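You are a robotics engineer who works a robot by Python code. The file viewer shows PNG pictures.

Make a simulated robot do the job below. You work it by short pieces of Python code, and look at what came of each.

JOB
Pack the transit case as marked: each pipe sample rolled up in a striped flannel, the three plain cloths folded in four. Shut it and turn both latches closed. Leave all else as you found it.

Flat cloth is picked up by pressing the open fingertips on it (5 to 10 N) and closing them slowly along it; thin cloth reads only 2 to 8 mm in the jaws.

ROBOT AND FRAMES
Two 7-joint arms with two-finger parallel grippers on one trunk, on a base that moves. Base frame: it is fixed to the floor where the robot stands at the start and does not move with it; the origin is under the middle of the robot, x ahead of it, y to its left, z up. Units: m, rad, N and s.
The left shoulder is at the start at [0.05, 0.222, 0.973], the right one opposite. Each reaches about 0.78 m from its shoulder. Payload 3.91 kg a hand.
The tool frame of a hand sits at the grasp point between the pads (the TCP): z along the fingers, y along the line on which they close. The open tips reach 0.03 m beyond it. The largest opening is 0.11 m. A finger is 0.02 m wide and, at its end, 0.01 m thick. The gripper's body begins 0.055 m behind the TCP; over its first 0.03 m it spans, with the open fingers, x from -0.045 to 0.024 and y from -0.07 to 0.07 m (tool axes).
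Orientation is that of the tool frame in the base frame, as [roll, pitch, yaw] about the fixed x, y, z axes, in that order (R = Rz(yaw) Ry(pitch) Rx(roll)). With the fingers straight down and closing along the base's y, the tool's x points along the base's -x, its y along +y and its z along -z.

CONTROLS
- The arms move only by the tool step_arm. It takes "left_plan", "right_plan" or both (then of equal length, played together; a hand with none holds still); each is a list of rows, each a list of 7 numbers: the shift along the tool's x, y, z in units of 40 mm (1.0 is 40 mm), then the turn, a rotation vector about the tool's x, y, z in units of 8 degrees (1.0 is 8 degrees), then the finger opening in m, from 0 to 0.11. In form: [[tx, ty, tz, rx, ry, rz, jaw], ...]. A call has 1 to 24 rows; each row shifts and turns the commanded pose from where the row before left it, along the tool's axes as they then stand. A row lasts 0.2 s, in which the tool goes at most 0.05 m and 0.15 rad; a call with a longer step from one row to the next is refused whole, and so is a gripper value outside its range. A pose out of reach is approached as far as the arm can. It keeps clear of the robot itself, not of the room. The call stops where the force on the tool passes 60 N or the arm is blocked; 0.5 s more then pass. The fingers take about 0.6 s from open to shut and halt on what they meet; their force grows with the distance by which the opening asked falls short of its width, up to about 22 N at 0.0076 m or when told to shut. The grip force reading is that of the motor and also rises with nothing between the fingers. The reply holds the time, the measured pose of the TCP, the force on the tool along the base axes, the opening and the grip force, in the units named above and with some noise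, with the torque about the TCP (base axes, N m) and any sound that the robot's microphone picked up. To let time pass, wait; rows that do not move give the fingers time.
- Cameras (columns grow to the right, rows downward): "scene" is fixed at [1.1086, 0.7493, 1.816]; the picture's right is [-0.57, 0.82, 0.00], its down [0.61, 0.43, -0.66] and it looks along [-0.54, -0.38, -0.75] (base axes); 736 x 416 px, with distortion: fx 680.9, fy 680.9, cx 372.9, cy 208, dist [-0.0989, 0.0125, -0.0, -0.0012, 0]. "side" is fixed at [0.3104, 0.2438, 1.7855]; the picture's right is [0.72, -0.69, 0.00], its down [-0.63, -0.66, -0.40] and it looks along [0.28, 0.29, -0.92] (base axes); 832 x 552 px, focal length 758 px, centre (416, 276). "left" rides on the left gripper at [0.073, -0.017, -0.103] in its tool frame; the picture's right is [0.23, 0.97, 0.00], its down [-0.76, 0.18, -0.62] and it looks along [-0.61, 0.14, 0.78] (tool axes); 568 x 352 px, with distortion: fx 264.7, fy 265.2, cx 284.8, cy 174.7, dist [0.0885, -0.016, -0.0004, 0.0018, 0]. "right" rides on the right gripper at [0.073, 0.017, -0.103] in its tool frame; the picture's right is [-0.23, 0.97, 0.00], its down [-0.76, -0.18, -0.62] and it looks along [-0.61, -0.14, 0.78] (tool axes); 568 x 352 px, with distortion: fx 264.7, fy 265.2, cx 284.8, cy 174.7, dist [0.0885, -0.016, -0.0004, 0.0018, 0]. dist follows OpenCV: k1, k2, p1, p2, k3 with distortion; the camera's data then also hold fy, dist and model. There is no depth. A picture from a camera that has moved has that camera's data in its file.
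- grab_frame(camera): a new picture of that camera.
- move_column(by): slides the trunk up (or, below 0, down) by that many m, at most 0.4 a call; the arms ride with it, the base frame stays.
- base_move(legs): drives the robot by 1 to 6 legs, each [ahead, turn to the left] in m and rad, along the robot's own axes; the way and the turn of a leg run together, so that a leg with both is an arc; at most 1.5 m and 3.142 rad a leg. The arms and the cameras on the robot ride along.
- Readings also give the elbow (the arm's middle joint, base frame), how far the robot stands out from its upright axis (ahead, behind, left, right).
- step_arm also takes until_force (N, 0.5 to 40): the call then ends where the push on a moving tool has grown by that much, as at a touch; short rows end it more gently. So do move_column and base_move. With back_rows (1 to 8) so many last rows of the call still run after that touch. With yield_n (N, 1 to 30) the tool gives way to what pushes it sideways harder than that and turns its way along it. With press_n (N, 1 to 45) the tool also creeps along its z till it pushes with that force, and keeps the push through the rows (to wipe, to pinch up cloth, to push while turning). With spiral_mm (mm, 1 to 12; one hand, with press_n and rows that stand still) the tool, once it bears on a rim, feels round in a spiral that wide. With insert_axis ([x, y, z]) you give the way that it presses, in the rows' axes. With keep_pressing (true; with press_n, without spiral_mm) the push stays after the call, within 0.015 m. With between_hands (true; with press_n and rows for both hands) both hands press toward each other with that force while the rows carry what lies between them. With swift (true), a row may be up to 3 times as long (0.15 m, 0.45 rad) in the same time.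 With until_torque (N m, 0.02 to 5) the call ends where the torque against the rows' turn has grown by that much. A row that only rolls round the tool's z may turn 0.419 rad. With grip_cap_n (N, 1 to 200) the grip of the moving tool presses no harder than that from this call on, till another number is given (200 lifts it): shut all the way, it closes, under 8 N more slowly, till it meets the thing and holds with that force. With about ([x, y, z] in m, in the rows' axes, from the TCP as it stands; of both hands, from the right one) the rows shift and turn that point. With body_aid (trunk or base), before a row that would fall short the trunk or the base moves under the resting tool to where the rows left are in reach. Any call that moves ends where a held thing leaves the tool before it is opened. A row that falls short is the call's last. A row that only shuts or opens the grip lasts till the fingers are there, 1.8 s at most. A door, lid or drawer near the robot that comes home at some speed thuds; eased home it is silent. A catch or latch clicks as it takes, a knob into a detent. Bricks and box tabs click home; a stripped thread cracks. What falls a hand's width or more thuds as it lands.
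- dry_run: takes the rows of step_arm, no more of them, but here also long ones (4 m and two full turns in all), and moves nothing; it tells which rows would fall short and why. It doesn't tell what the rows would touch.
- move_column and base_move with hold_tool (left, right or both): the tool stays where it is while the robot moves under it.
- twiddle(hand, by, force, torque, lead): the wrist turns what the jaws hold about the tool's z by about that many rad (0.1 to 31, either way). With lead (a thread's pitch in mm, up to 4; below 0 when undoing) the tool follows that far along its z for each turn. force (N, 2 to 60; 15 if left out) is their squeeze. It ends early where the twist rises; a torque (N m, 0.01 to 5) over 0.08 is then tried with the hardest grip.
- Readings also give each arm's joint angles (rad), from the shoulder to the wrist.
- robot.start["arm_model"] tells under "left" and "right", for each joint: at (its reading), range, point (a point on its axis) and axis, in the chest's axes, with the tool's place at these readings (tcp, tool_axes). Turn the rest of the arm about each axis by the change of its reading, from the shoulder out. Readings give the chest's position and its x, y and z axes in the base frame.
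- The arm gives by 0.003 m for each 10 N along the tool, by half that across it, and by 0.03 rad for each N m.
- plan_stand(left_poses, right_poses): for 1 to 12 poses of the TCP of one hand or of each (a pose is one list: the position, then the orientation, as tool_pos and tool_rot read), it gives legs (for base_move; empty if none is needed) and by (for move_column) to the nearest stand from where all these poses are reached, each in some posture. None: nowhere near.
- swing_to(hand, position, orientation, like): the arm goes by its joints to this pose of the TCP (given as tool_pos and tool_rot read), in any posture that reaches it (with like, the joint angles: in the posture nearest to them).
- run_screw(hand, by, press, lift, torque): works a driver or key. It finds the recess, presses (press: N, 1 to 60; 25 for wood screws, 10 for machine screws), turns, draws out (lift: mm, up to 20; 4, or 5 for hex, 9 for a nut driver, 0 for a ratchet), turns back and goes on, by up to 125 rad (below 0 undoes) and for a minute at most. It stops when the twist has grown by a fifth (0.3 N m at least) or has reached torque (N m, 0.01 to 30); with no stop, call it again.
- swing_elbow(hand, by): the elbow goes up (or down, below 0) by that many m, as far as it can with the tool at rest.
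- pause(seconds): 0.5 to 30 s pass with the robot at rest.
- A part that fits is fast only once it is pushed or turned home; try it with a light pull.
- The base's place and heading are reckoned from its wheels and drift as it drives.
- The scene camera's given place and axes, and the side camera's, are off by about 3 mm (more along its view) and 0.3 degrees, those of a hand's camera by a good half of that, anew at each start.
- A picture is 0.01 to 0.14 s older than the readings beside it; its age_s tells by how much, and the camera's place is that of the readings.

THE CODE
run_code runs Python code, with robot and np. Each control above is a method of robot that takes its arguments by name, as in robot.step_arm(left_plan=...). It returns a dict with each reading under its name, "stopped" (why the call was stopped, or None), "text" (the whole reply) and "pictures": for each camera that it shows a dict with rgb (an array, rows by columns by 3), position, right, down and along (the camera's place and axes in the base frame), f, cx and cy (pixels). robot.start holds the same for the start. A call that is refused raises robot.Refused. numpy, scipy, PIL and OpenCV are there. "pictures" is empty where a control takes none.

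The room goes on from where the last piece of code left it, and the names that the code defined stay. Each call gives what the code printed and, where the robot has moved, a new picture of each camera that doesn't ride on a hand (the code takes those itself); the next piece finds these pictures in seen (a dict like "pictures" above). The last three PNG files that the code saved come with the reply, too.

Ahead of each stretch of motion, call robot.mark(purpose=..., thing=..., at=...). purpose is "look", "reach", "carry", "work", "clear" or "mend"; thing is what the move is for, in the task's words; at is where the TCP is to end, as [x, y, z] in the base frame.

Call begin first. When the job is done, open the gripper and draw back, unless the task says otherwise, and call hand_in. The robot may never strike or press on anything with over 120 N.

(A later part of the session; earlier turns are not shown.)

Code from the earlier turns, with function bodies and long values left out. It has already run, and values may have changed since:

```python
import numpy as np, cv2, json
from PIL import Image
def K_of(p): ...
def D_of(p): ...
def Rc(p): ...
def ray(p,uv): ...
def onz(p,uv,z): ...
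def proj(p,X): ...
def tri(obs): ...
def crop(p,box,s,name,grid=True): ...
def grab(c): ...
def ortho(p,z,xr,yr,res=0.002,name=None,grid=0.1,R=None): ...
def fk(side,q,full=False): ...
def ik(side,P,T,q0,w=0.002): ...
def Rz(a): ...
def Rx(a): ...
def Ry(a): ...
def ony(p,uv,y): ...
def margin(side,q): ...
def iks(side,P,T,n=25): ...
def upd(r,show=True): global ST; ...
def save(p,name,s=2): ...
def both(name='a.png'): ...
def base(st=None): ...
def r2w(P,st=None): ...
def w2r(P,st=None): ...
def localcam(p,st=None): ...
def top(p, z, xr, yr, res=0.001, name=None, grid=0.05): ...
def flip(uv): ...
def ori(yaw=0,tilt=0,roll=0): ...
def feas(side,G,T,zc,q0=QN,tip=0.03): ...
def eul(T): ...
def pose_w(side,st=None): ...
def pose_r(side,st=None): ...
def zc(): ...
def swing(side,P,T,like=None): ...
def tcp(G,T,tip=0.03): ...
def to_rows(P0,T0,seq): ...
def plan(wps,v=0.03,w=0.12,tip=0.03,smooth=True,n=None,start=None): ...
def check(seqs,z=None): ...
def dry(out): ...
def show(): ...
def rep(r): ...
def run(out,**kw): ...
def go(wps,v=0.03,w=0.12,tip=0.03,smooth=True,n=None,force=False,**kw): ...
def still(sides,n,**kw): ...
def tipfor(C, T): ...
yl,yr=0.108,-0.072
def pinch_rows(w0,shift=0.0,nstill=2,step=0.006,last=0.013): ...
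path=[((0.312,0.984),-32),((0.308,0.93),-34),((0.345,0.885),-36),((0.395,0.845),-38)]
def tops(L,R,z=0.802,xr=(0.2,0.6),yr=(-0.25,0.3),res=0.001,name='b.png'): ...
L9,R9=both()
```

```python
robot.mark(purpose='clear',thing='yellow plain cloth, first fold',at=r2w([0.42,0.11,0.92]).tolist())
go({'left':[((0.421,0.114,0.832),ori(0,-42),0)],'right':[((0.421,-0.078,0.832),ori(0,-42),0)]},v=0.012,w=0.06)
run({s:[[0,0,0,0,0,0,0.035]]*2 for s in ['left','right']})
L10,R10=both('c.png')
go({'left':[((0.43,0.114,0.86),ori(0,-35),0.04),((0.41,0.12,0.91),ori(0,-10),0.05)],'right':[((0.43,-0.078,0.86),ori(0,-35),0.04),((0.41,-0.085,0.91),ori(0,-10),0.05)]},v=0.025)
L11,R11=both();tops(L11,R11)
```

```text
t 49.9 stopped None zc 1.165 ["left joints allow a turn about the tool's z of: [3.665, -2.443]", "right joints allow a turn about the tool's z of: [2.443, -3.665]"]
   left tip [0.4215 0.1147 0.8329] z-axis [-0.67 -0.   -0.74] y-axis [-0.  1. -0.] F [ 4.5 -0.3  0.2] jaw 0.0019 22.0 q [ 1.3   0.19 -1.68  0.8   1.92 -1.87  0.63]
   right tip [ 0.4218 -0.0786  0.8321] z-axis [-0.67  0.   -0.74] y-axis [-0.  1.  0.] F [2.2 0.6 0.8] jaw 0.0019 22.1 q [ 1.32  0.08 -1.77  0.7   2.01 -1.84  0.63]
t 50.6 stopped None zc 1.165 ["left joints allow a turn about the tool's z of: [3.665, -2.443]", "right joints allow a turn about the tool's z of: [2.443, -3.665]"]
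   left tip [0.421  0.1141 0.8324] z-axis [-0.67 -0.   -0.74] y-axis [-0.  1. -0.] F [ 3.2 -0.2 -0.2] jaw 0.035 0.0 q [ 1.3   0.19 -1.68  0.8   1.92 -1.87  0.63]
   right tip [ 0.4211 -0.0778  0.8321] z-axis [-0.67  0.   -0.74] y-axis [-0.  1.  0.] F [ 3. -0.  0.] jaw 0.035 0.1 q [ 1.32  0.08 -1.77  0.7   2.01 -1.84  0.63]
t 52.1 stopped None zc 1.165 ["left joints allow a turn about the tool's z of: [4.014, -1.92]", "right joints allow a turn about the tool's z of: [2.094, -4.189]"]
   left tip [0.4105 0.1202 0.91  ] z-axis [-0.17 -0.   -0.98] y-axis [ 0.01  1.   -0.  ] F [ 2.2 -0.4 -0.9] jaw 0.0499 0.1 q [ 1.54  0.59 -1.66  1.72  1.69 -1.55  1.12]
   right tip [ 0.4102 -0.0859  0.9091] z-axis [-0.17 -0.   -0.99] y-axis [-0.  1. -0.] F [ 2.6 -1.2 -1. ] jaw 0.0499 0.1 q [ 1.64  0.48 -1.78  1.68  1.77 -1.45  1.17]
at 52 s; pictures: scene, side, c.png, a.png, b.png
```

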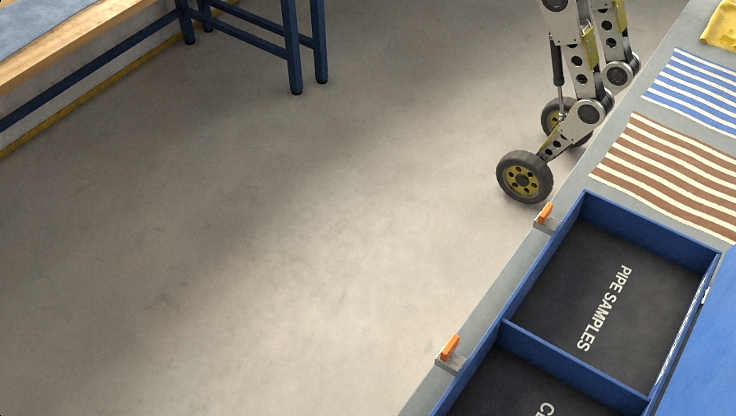

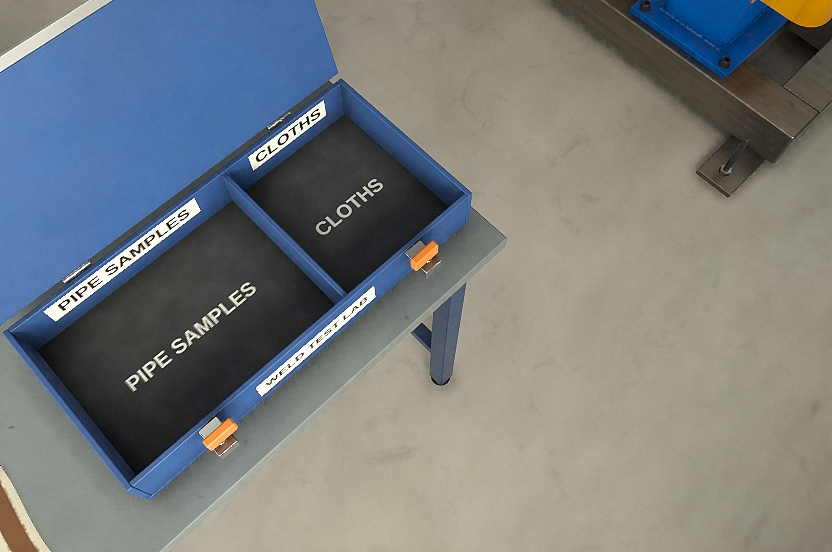

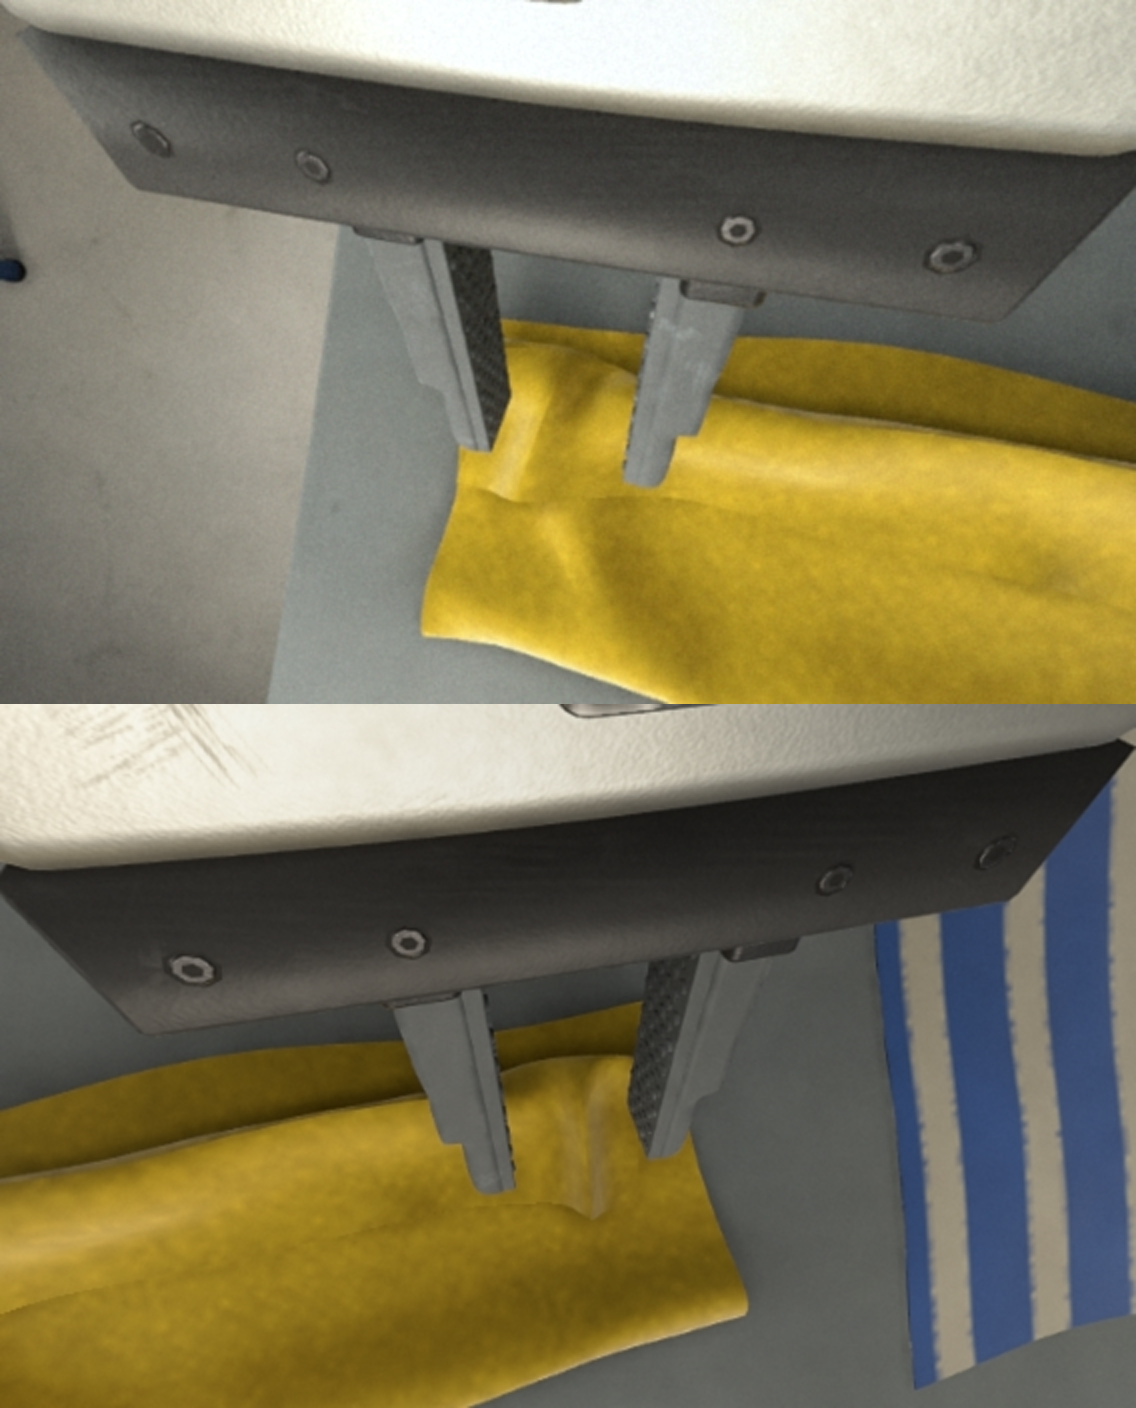

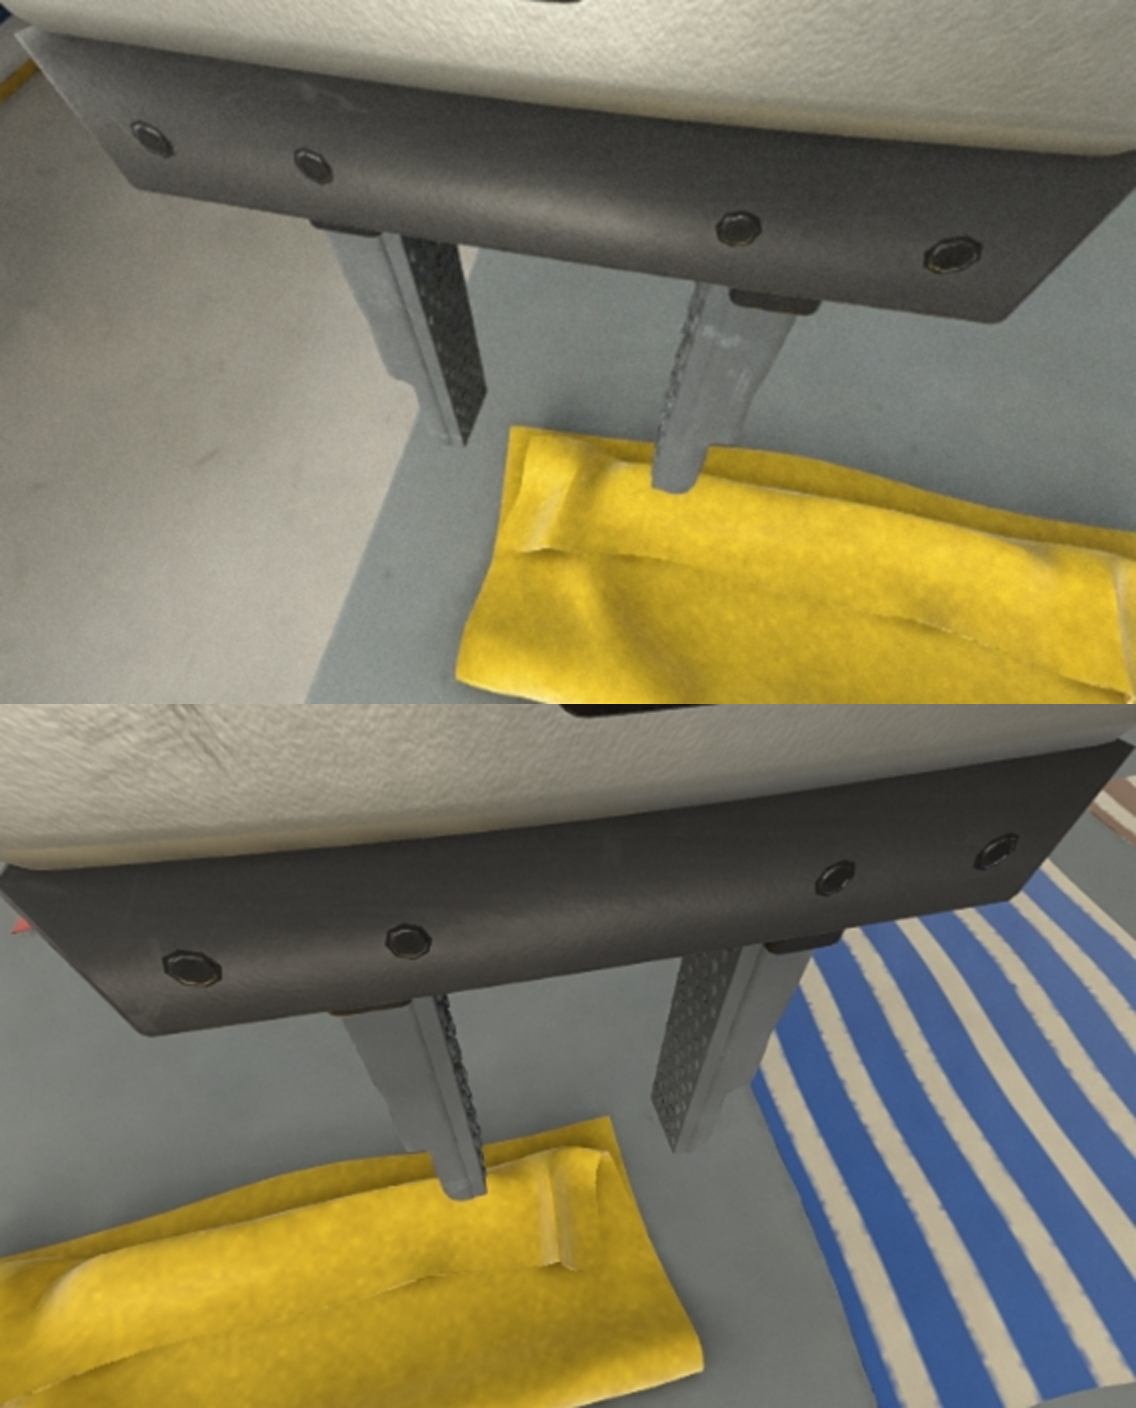

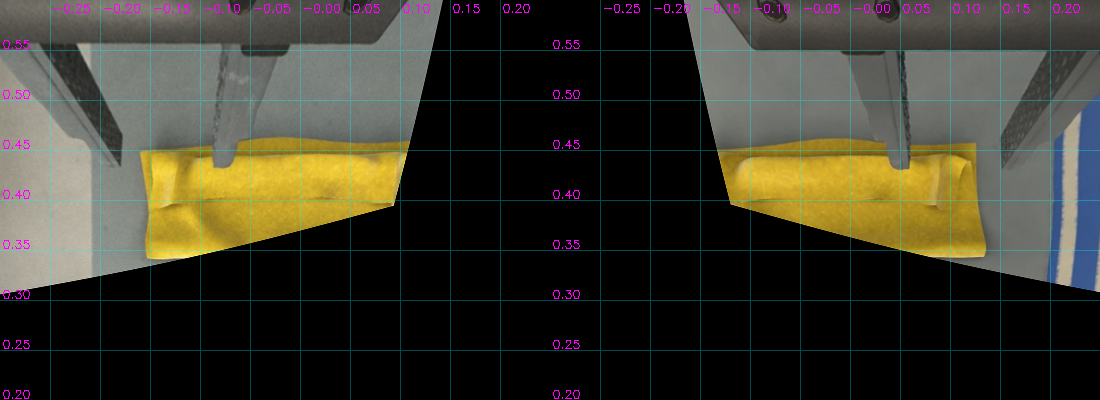

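```python
robot.mark(purpose='mend',thing='yellow plain cloth, turned-back hem',at=r2w([0.50,0.10,0.835]).tolist())
T=ori(0,0)
go({'left':[((0.405,0.10,0.82),T,0.07),((0.412,0.10,0.8050),T,0.07)],'right':[((0.405,-0.07,0.82),T,0.07),((0.412,-0.07,0.8050),T,0.07)]},v=0.018)
La,Ra=both('c.png')
go({'left':[((0.505,0.10,0.8047),T),((0.515,0.10,0.83),T)],'right':[((0.505,-0.07,0.8047),T),((0.515,-0.07,0.83),T)]},v=0.011,smooth=False)
L12,R12=both();tops(L12,R12)
```

```text
t 53.8 stopped None zc 1.165 ["left joints allow a turn about the tool's z of: [4.189, -1.745]", "right joints allow a turn about the tool's z of: [1.745, -4.189]"]
   left tip [0.412  0.0997 0.8042] z-axis [-0.    0.01 -1.  ] y-axis [0.   1.   0.01] F [ 0.3 -0.3  1.4] jaw 0.0701 0.0 q [ 1.38  0.53 -1.8   1.74  1.35 -1.29  1.27]
   right tip [ 0.4122 -0.0698  0.8049] z-axis [-0.  0. -1.] y-axis [0. 1. 0.] F [ 2.1 -2.8 -2.2] jaw 0.0701 0.0 q [ 1.49  0.41 -1.93  1.7   1.44 -1.19  1.33]
t 56.6 stopped None zc 1.165 ["left joints allow a turn about the tool's z of: [3.84, -2.094]", "right joints allow a turn about the tool's z of: [1.92, -3.84]"]
   left tip [0.5142 0.1007 0.8314] z-axis [ 0. -0. -1.] y-axis [ 0.  1. -0.] F [-0.2 -1.4 -2. ] jaw 0.0701 0.1 q [ 1.42  0.38 -1.72  1.3   1.49 -1.34  0.93]
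   right tip [ 0.5149 -0.0701  0.8306] z-axis [-0. -0. -1.] y-axis [-0.  1. -0.] F [ 2.  -0.5 -1.1] jaw 0.0701 0.1 q [ 1.49  0.27 -1.84  1.23  1.59 -1.27  0.96]
at 57 s; pictures: scene, side, c.png, a.png, b.png
```

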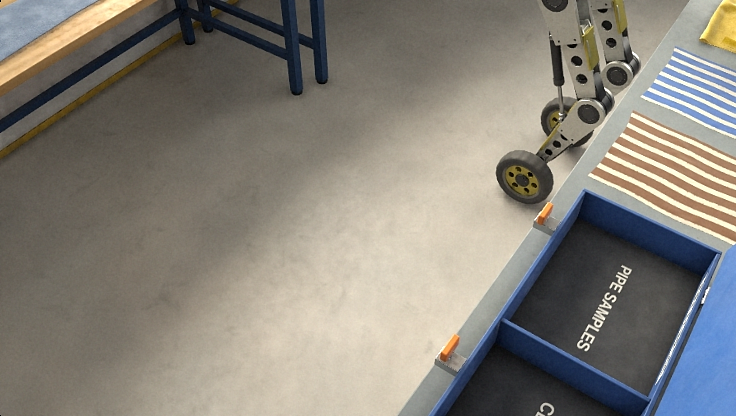

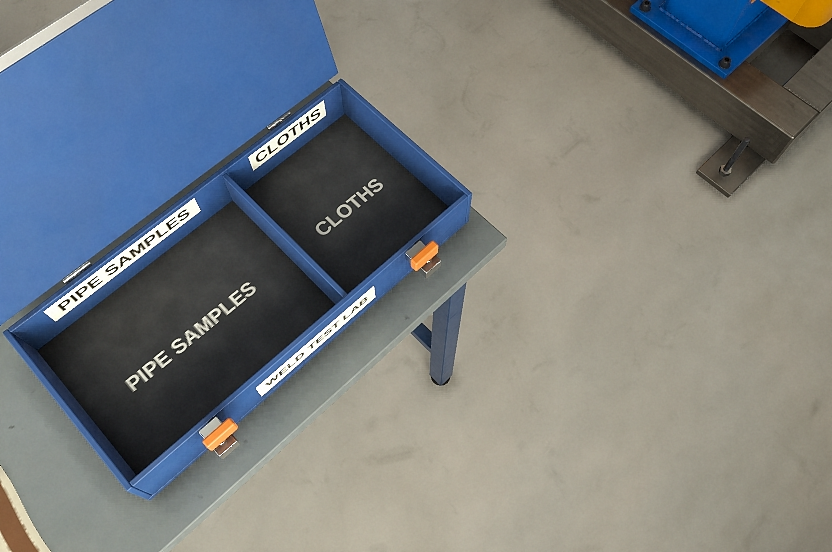

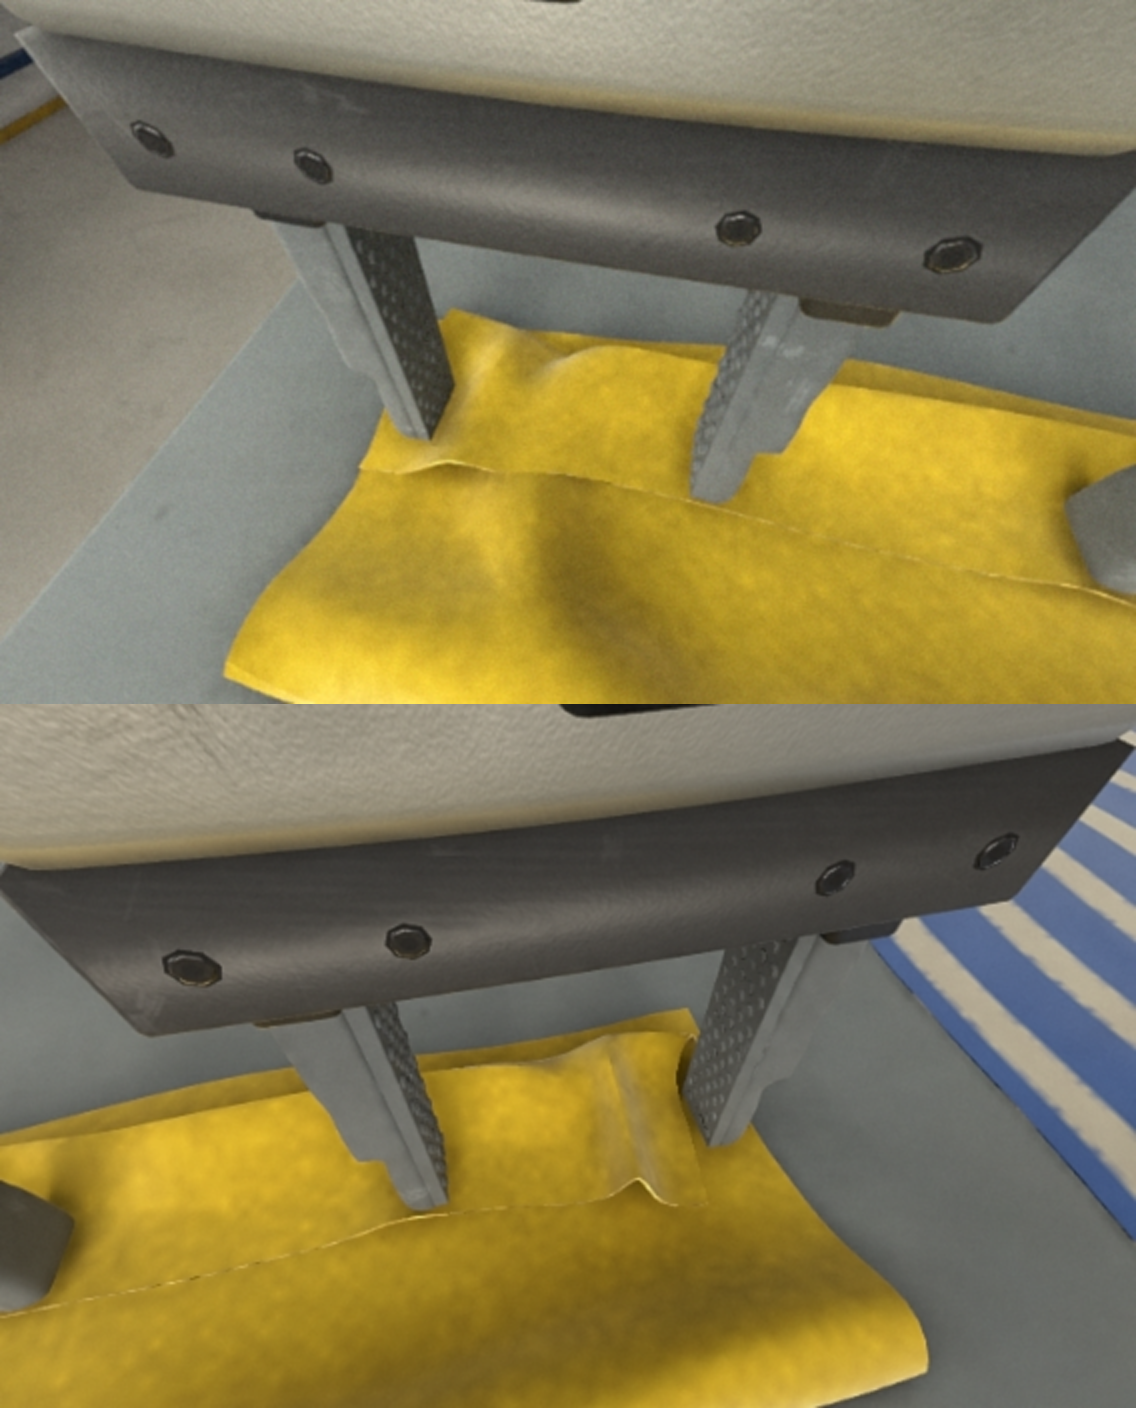

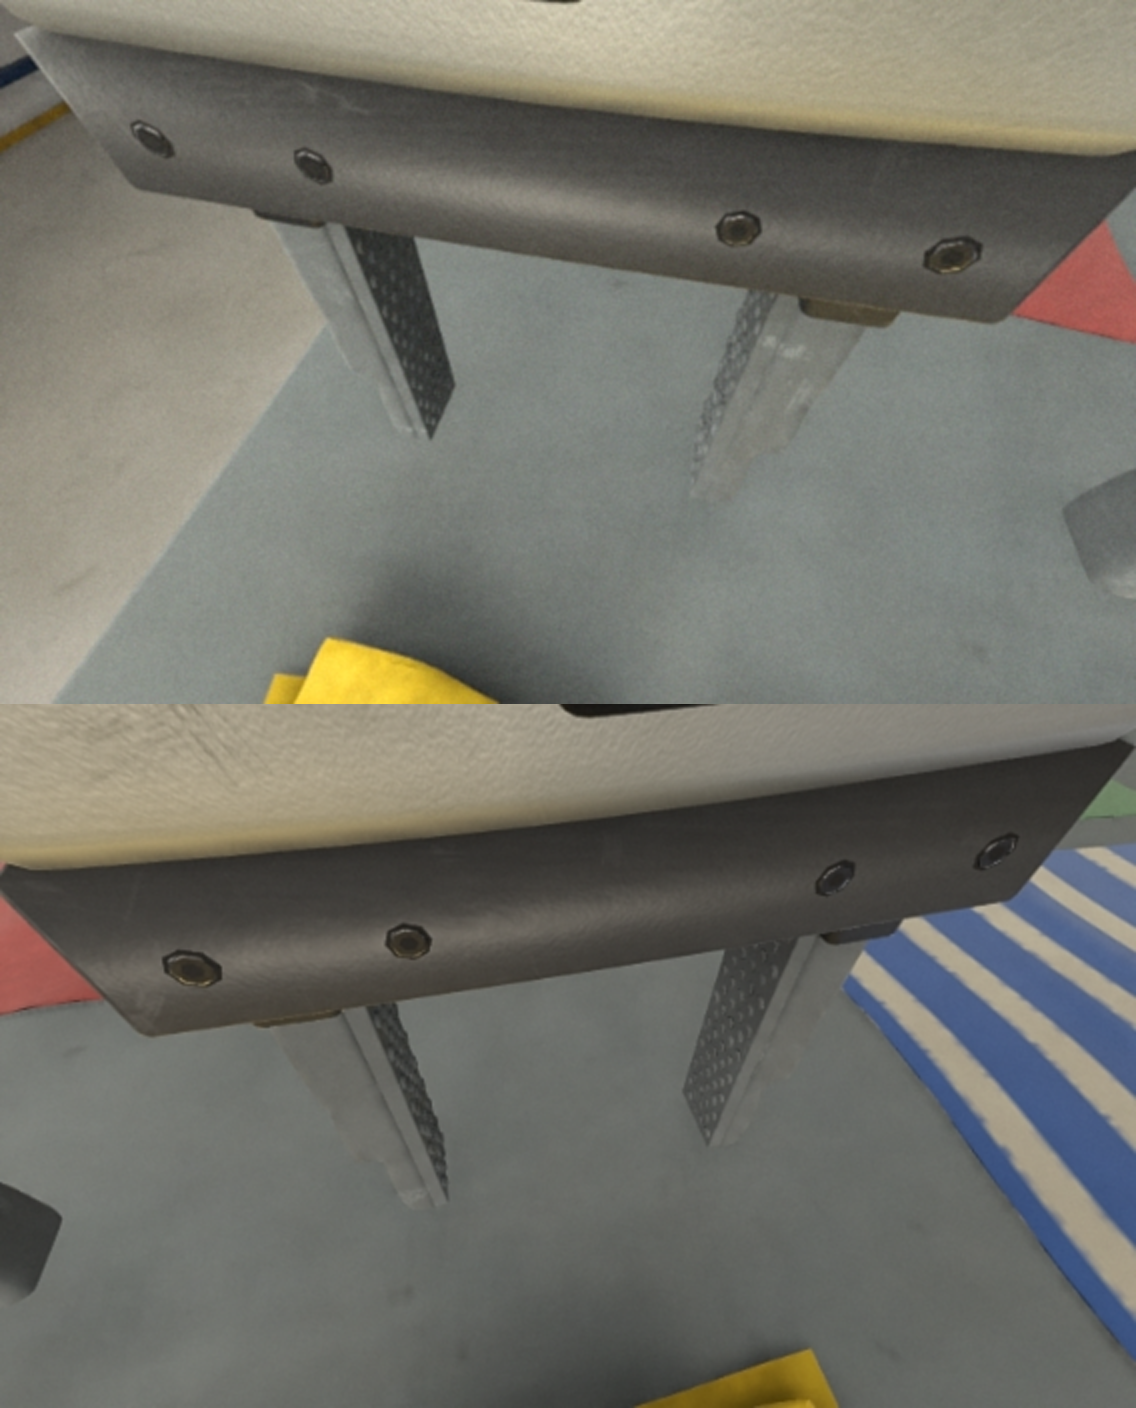

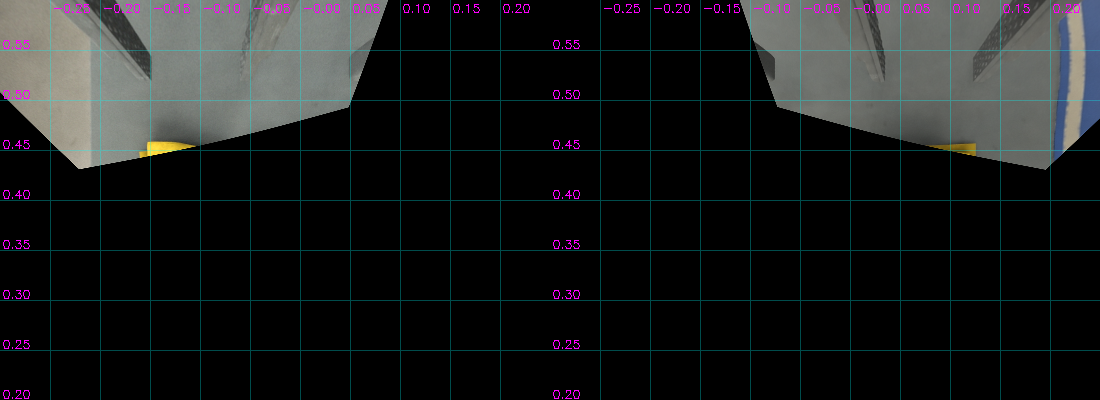

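```python
go({'left':[((0.47,0.10,0.865),T),((0.40,0.10,0.87),T)],'right':[((0.47,-0.07,0.865),T),((0.40,-0.07,0.87),T)]},v=0.03)
L13,R13=both();tops(L13,R13,xr=(0.3,0.55),yr=(-0.16,0.2),res=0.0006)
```

```text
t 58.0 stopped None zc 1.162 ["left joints allow a turn about the tool's z of: [4.189, -1.745]", "right joints allow a turn about the tool's z of: [1.571, -4.363]"]
   left tip [0.4006 0.0998 0.8697] z-axis [ 0.01 -0.   -1.  ] y-axis [-0.01  1.   -0.  ] F [ 1.7 -0.  -0.7] jaw 0.0701 0.1 q [ 1.51  0.58 -1.74  1.89  1.45 -1.39  1.33]
   right tip [ 0.3997 -0.0707  0.8694] z-axis [ 0.01  0.   -1.  ] y-axis [0. 1. 0.] F [ 3.1  1.  -0.2] jaw 0.0701 0.0 q [ 1.62  0.47 -1.87  1.85  1.53 -1.29  1.38]
at 58 s; pictures: scene, side, a.png, b.png
```

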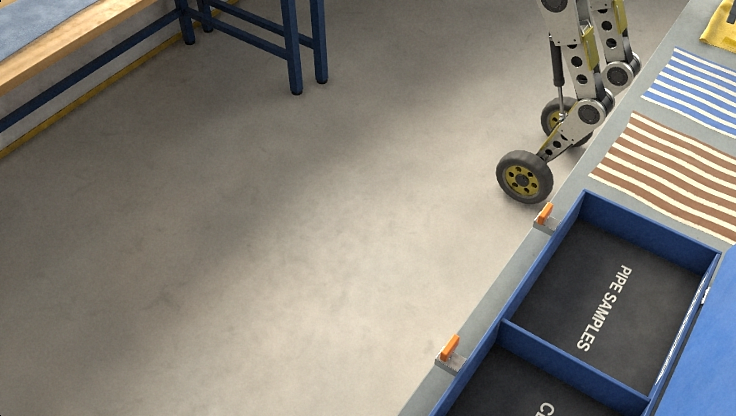

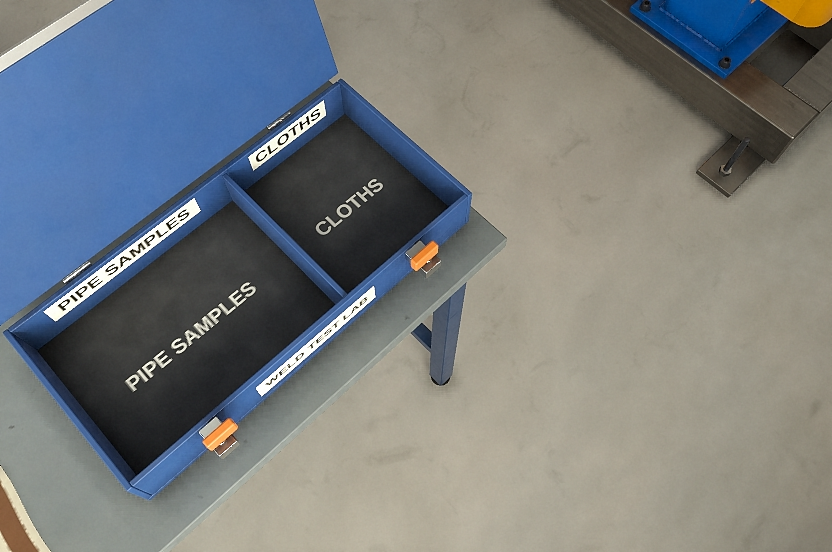

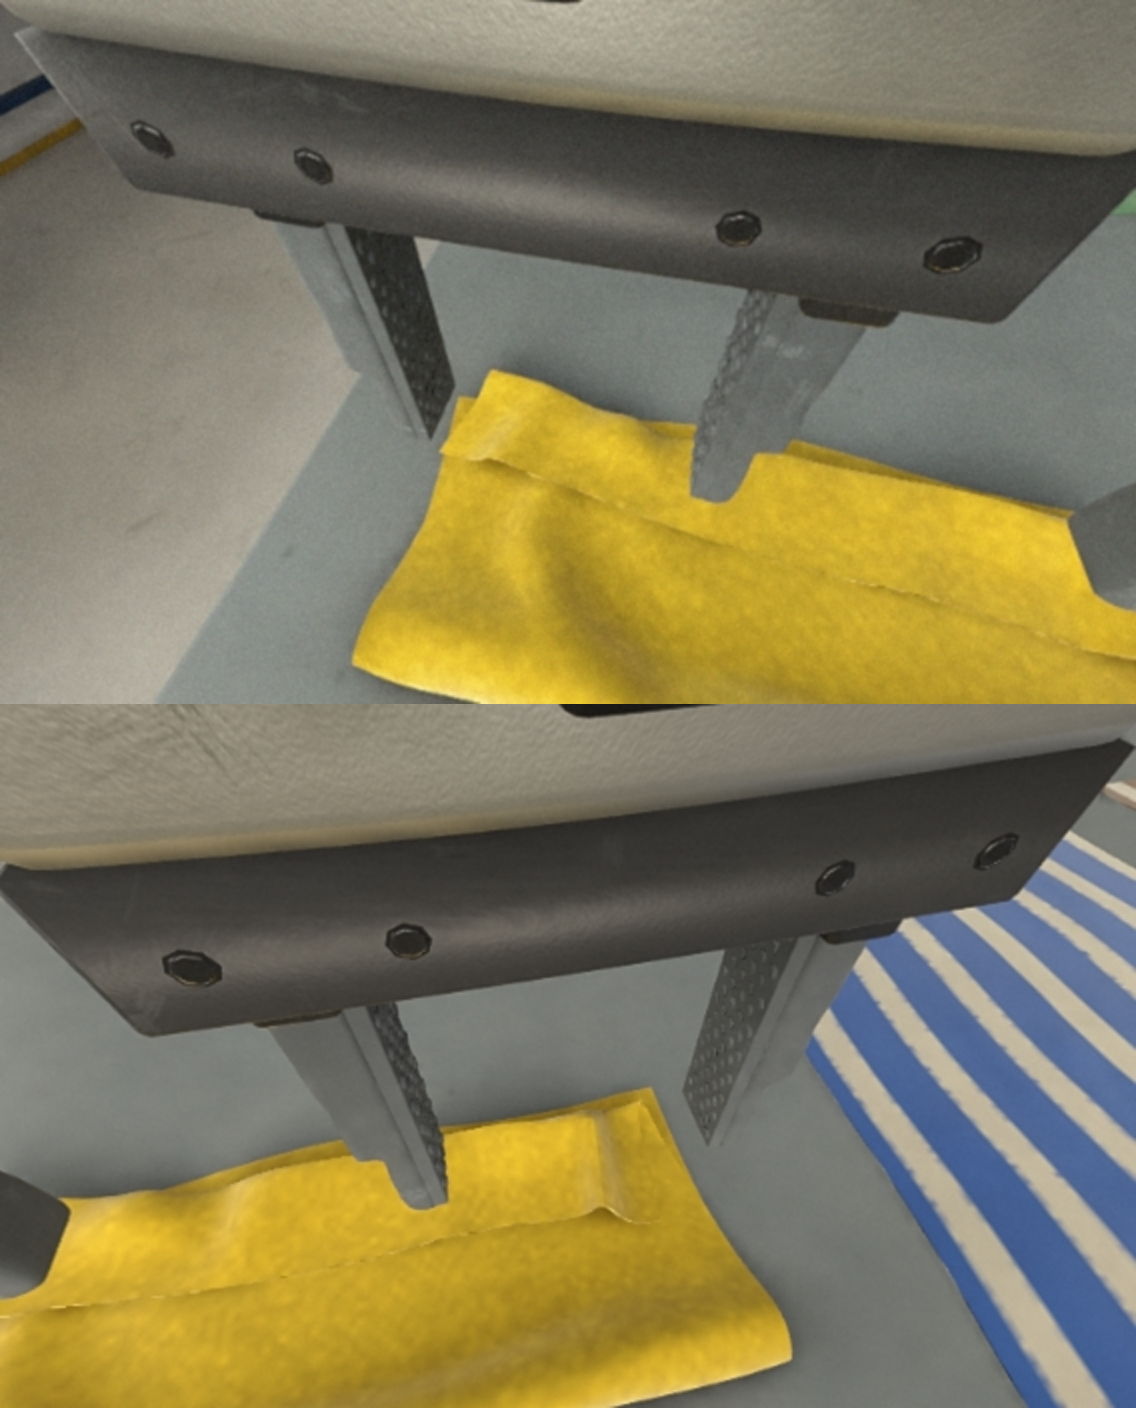

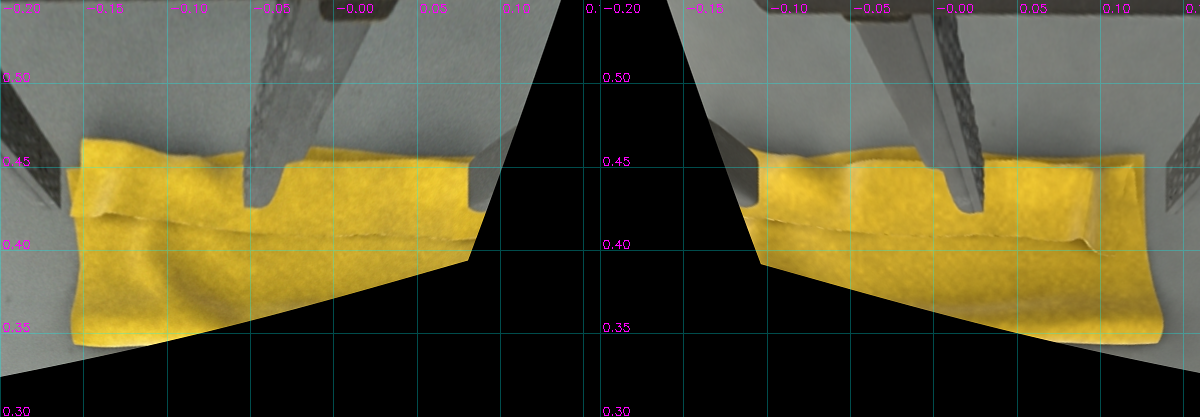

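```python
go({'left':[((0.426,0.10,0.806),T)],'right':[((0.419,-0.066,0.806),T)]},v=0.02)
still(['left','right'],3,press_n=5,keep_pressing=True)
La,Ra=both('c.png')
run({s:[[-0.15,0,0,0,0,0,0.07]]*4 for s in ['left','right']},press_n=5,keep_pressing=True)
L14,R14=both();tops(L14,R14,xr=(0.3,0.55),yr=(-0.16,0.2),res=0.0006)
```

```text
t 59.3 stopped None zc 1.164 ["left joints allow a turn about the tool's z of: [4.189, -1.745]", "right joints allow a turn about the tool's z of: [1.745, -4.189]"]
   left tip [0.4247 0.0999 0.8058] z-axis [-0. -0. -1.] y-axis [ 0.  1. -0.] F [ 0.8 -0.5  1.1] jaw 0.0701 0.0 q [ 1.38  0.52 -1.79  1.7   1.36 -1.29  1.23]
   right tip [ 0.4182 -0.065   0.806 ] z-axis [-0.   -0.01 -1.  ] y-axis [-0.    1.   -0.01] F [ 1.2 -2.9  0.7] jaw 0.0701 0.1 q [ 1.49  0.39 -1.93  1.67  1.46 -1.2   1.31]
t 60.4 stopped None zc 1.164 ["left joints allow a turn about the tool's z of: [4.189, -1.745]", "right joints allow a turn about the tool's z of: [1.745, -4.189]"]
   left tip [0.4249 0.1    0.8025] z-axis [-0. -0. -1.] y-axis [ 0.  1. -0.] F [-1.4 -2.8  0.9] jaw 0.0701 0.2 q [ 1.38  0.52 -1.79  1.69  1.36 -1.28  1.22]
   right tip [ 0.4188 -0.0649  0.8024] z-axis [-0. -0. -1.] y-axis [-0.  1. -0.] F [ 1.6 -1.8  1.3] jaw 0.0699 0.0 q [ 1.48  0.38 -1.94  1.66  1.45 -1.19  1.31]
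t 61.5 stopped None zc 1.164 ["left joints allow a turn about the tool's z of: [4.014, -1.92]", "right joints allow a turn about the tool's z of: [1.745, -4.189]"]
   left tip [0.4489 0.1001 0.8021] z-axis [-0.  0. -1.] y-axis [-0.  1.  0.] F [-2.3 -1.1  5.6] jaw 0.0701 0.0 q [ 1.37  0.48 -1.77  1.58  1.39 -1.29  1.14]
   right tip [ 0.4418 -0.0646  0.8021] z-axis [-0. -0. -1.] y-axis [-0.  1. -0.] F [-0.4 -2.   6.9] jaw 0.0701 0.0 q [ 1.47  0.36 -1.91  1.55  1.48 -1.2   1.23]
at 62 s; pictures: scene, side, c.png, a.png, b.png
```

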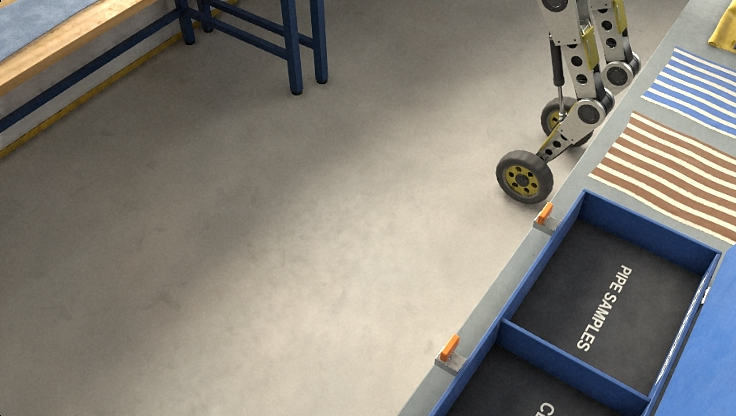

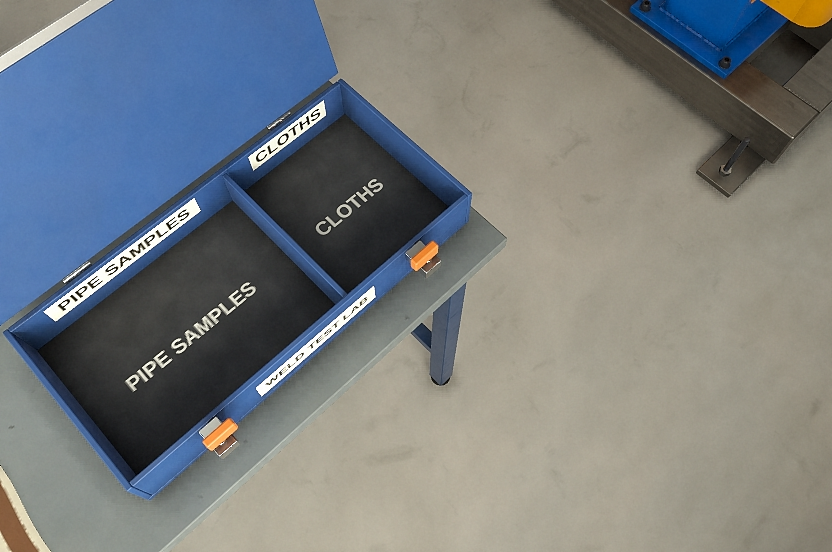

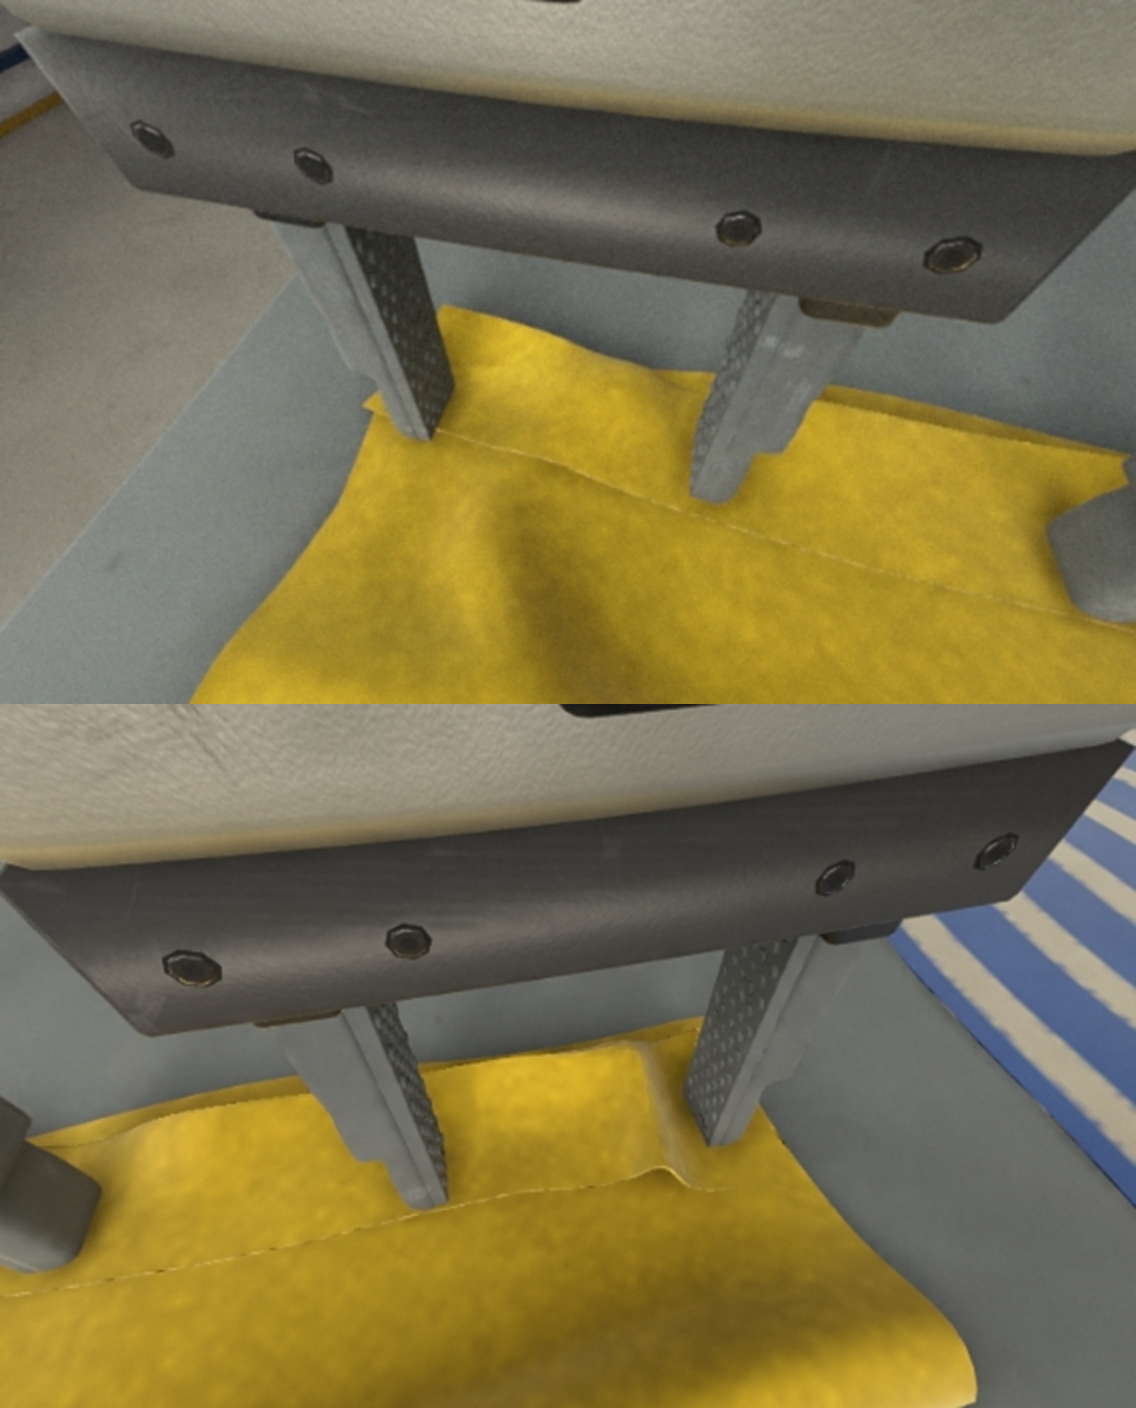

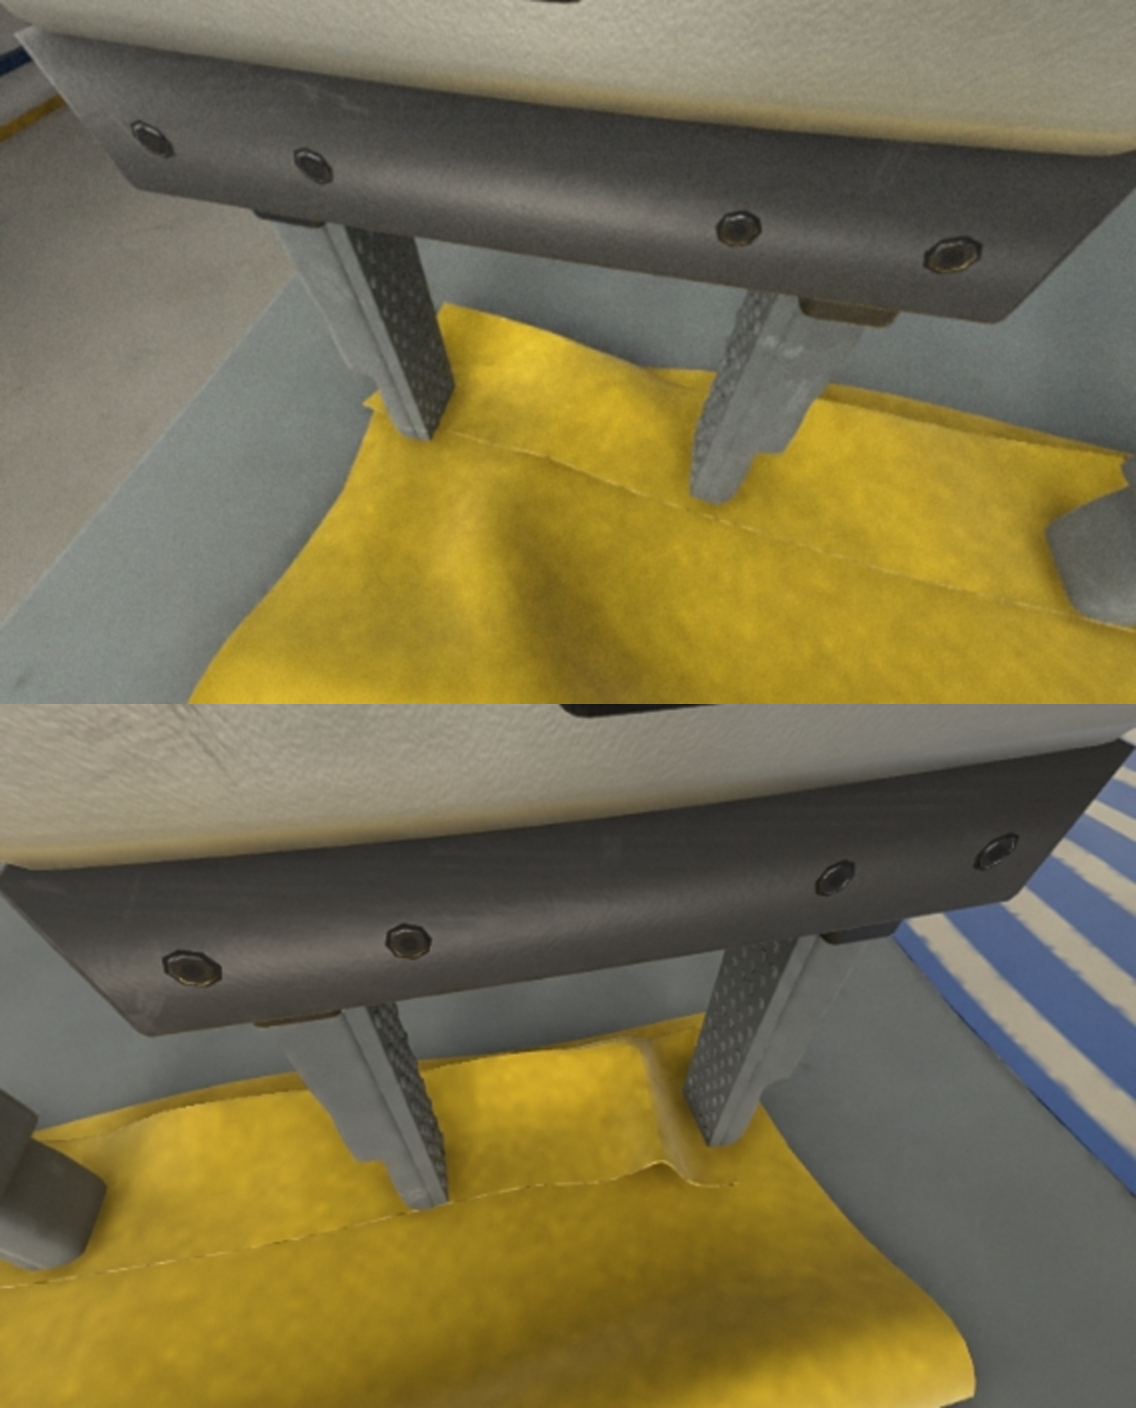

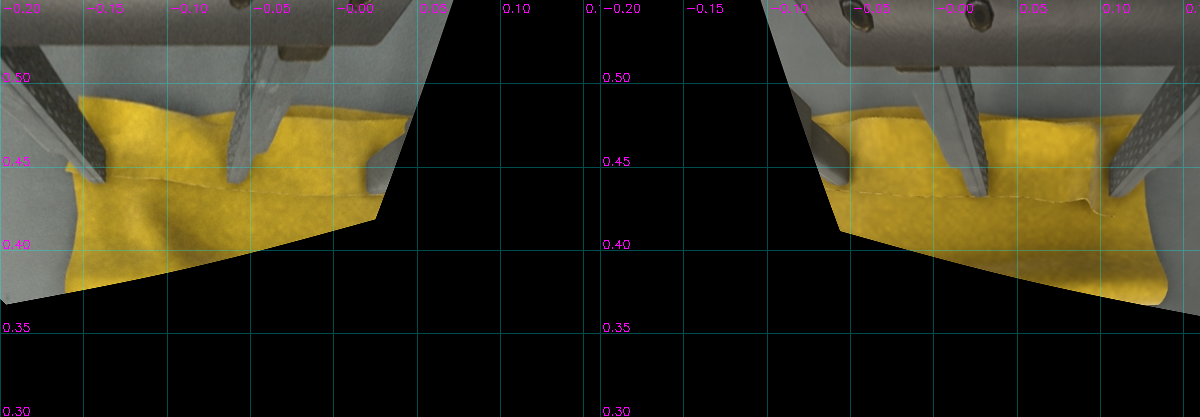

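```python
TL,TR=ori(-90,0),ori(90,0)
wps={'left':[((0.449,0.103,0.825),ori(0,0),0.07),((0.445,0.135,0.845),ori(-45,0),0.045),((0.438,0.112,0.83),TL,0.025),((0.4365,0.105,0.804),TL,0.025)],
     'right':[((0.442,-0.068,0.825),ori(0,0),0.07),((0.435,-0.10,0.845),ori(45,0),0.045),((0.424,-0.072,0.83),TR,0.025),((0.4235,-0.065,0.804),TR,0.025)]}
go(wps,v=0.02,w=0.14)
L15,R15=both();tops(L15,R15,xr=(0.3,0.55),yr=(-0.16,0.2),res=0.0006)
```

```text
t 64.9 stopped None zc 1.163 ["left joints allow a turn about the tool's z of: [2.618, -3.491]", "right joints allow a turn about the tool's z of: [3.316, -2.618]"]
   left tip [0.4371 0.1048 0.802 ] z-axis [-0.  0. -1.] y-axis [ 1. -0. -0.] F [ 0.9 -0.5  3.6] jaw 0.0238 0.3 q [ 1.41  0.51 -1.82  1.64  1.4  -1.26 -0.39]
   right tip [ 0.4244 -0.0653  0.802 ] z-axis [-0.  0. -1.] y-axis [-1. -0.  0.] F [ 1.5 -1.4  1.8] jaw 0.024 0.0 q [ 1.5   0.38 -1.95  1.64  1.48 -1.17 -0.28]
at 65 s; pictures: scene, side, a.png, b.png
```

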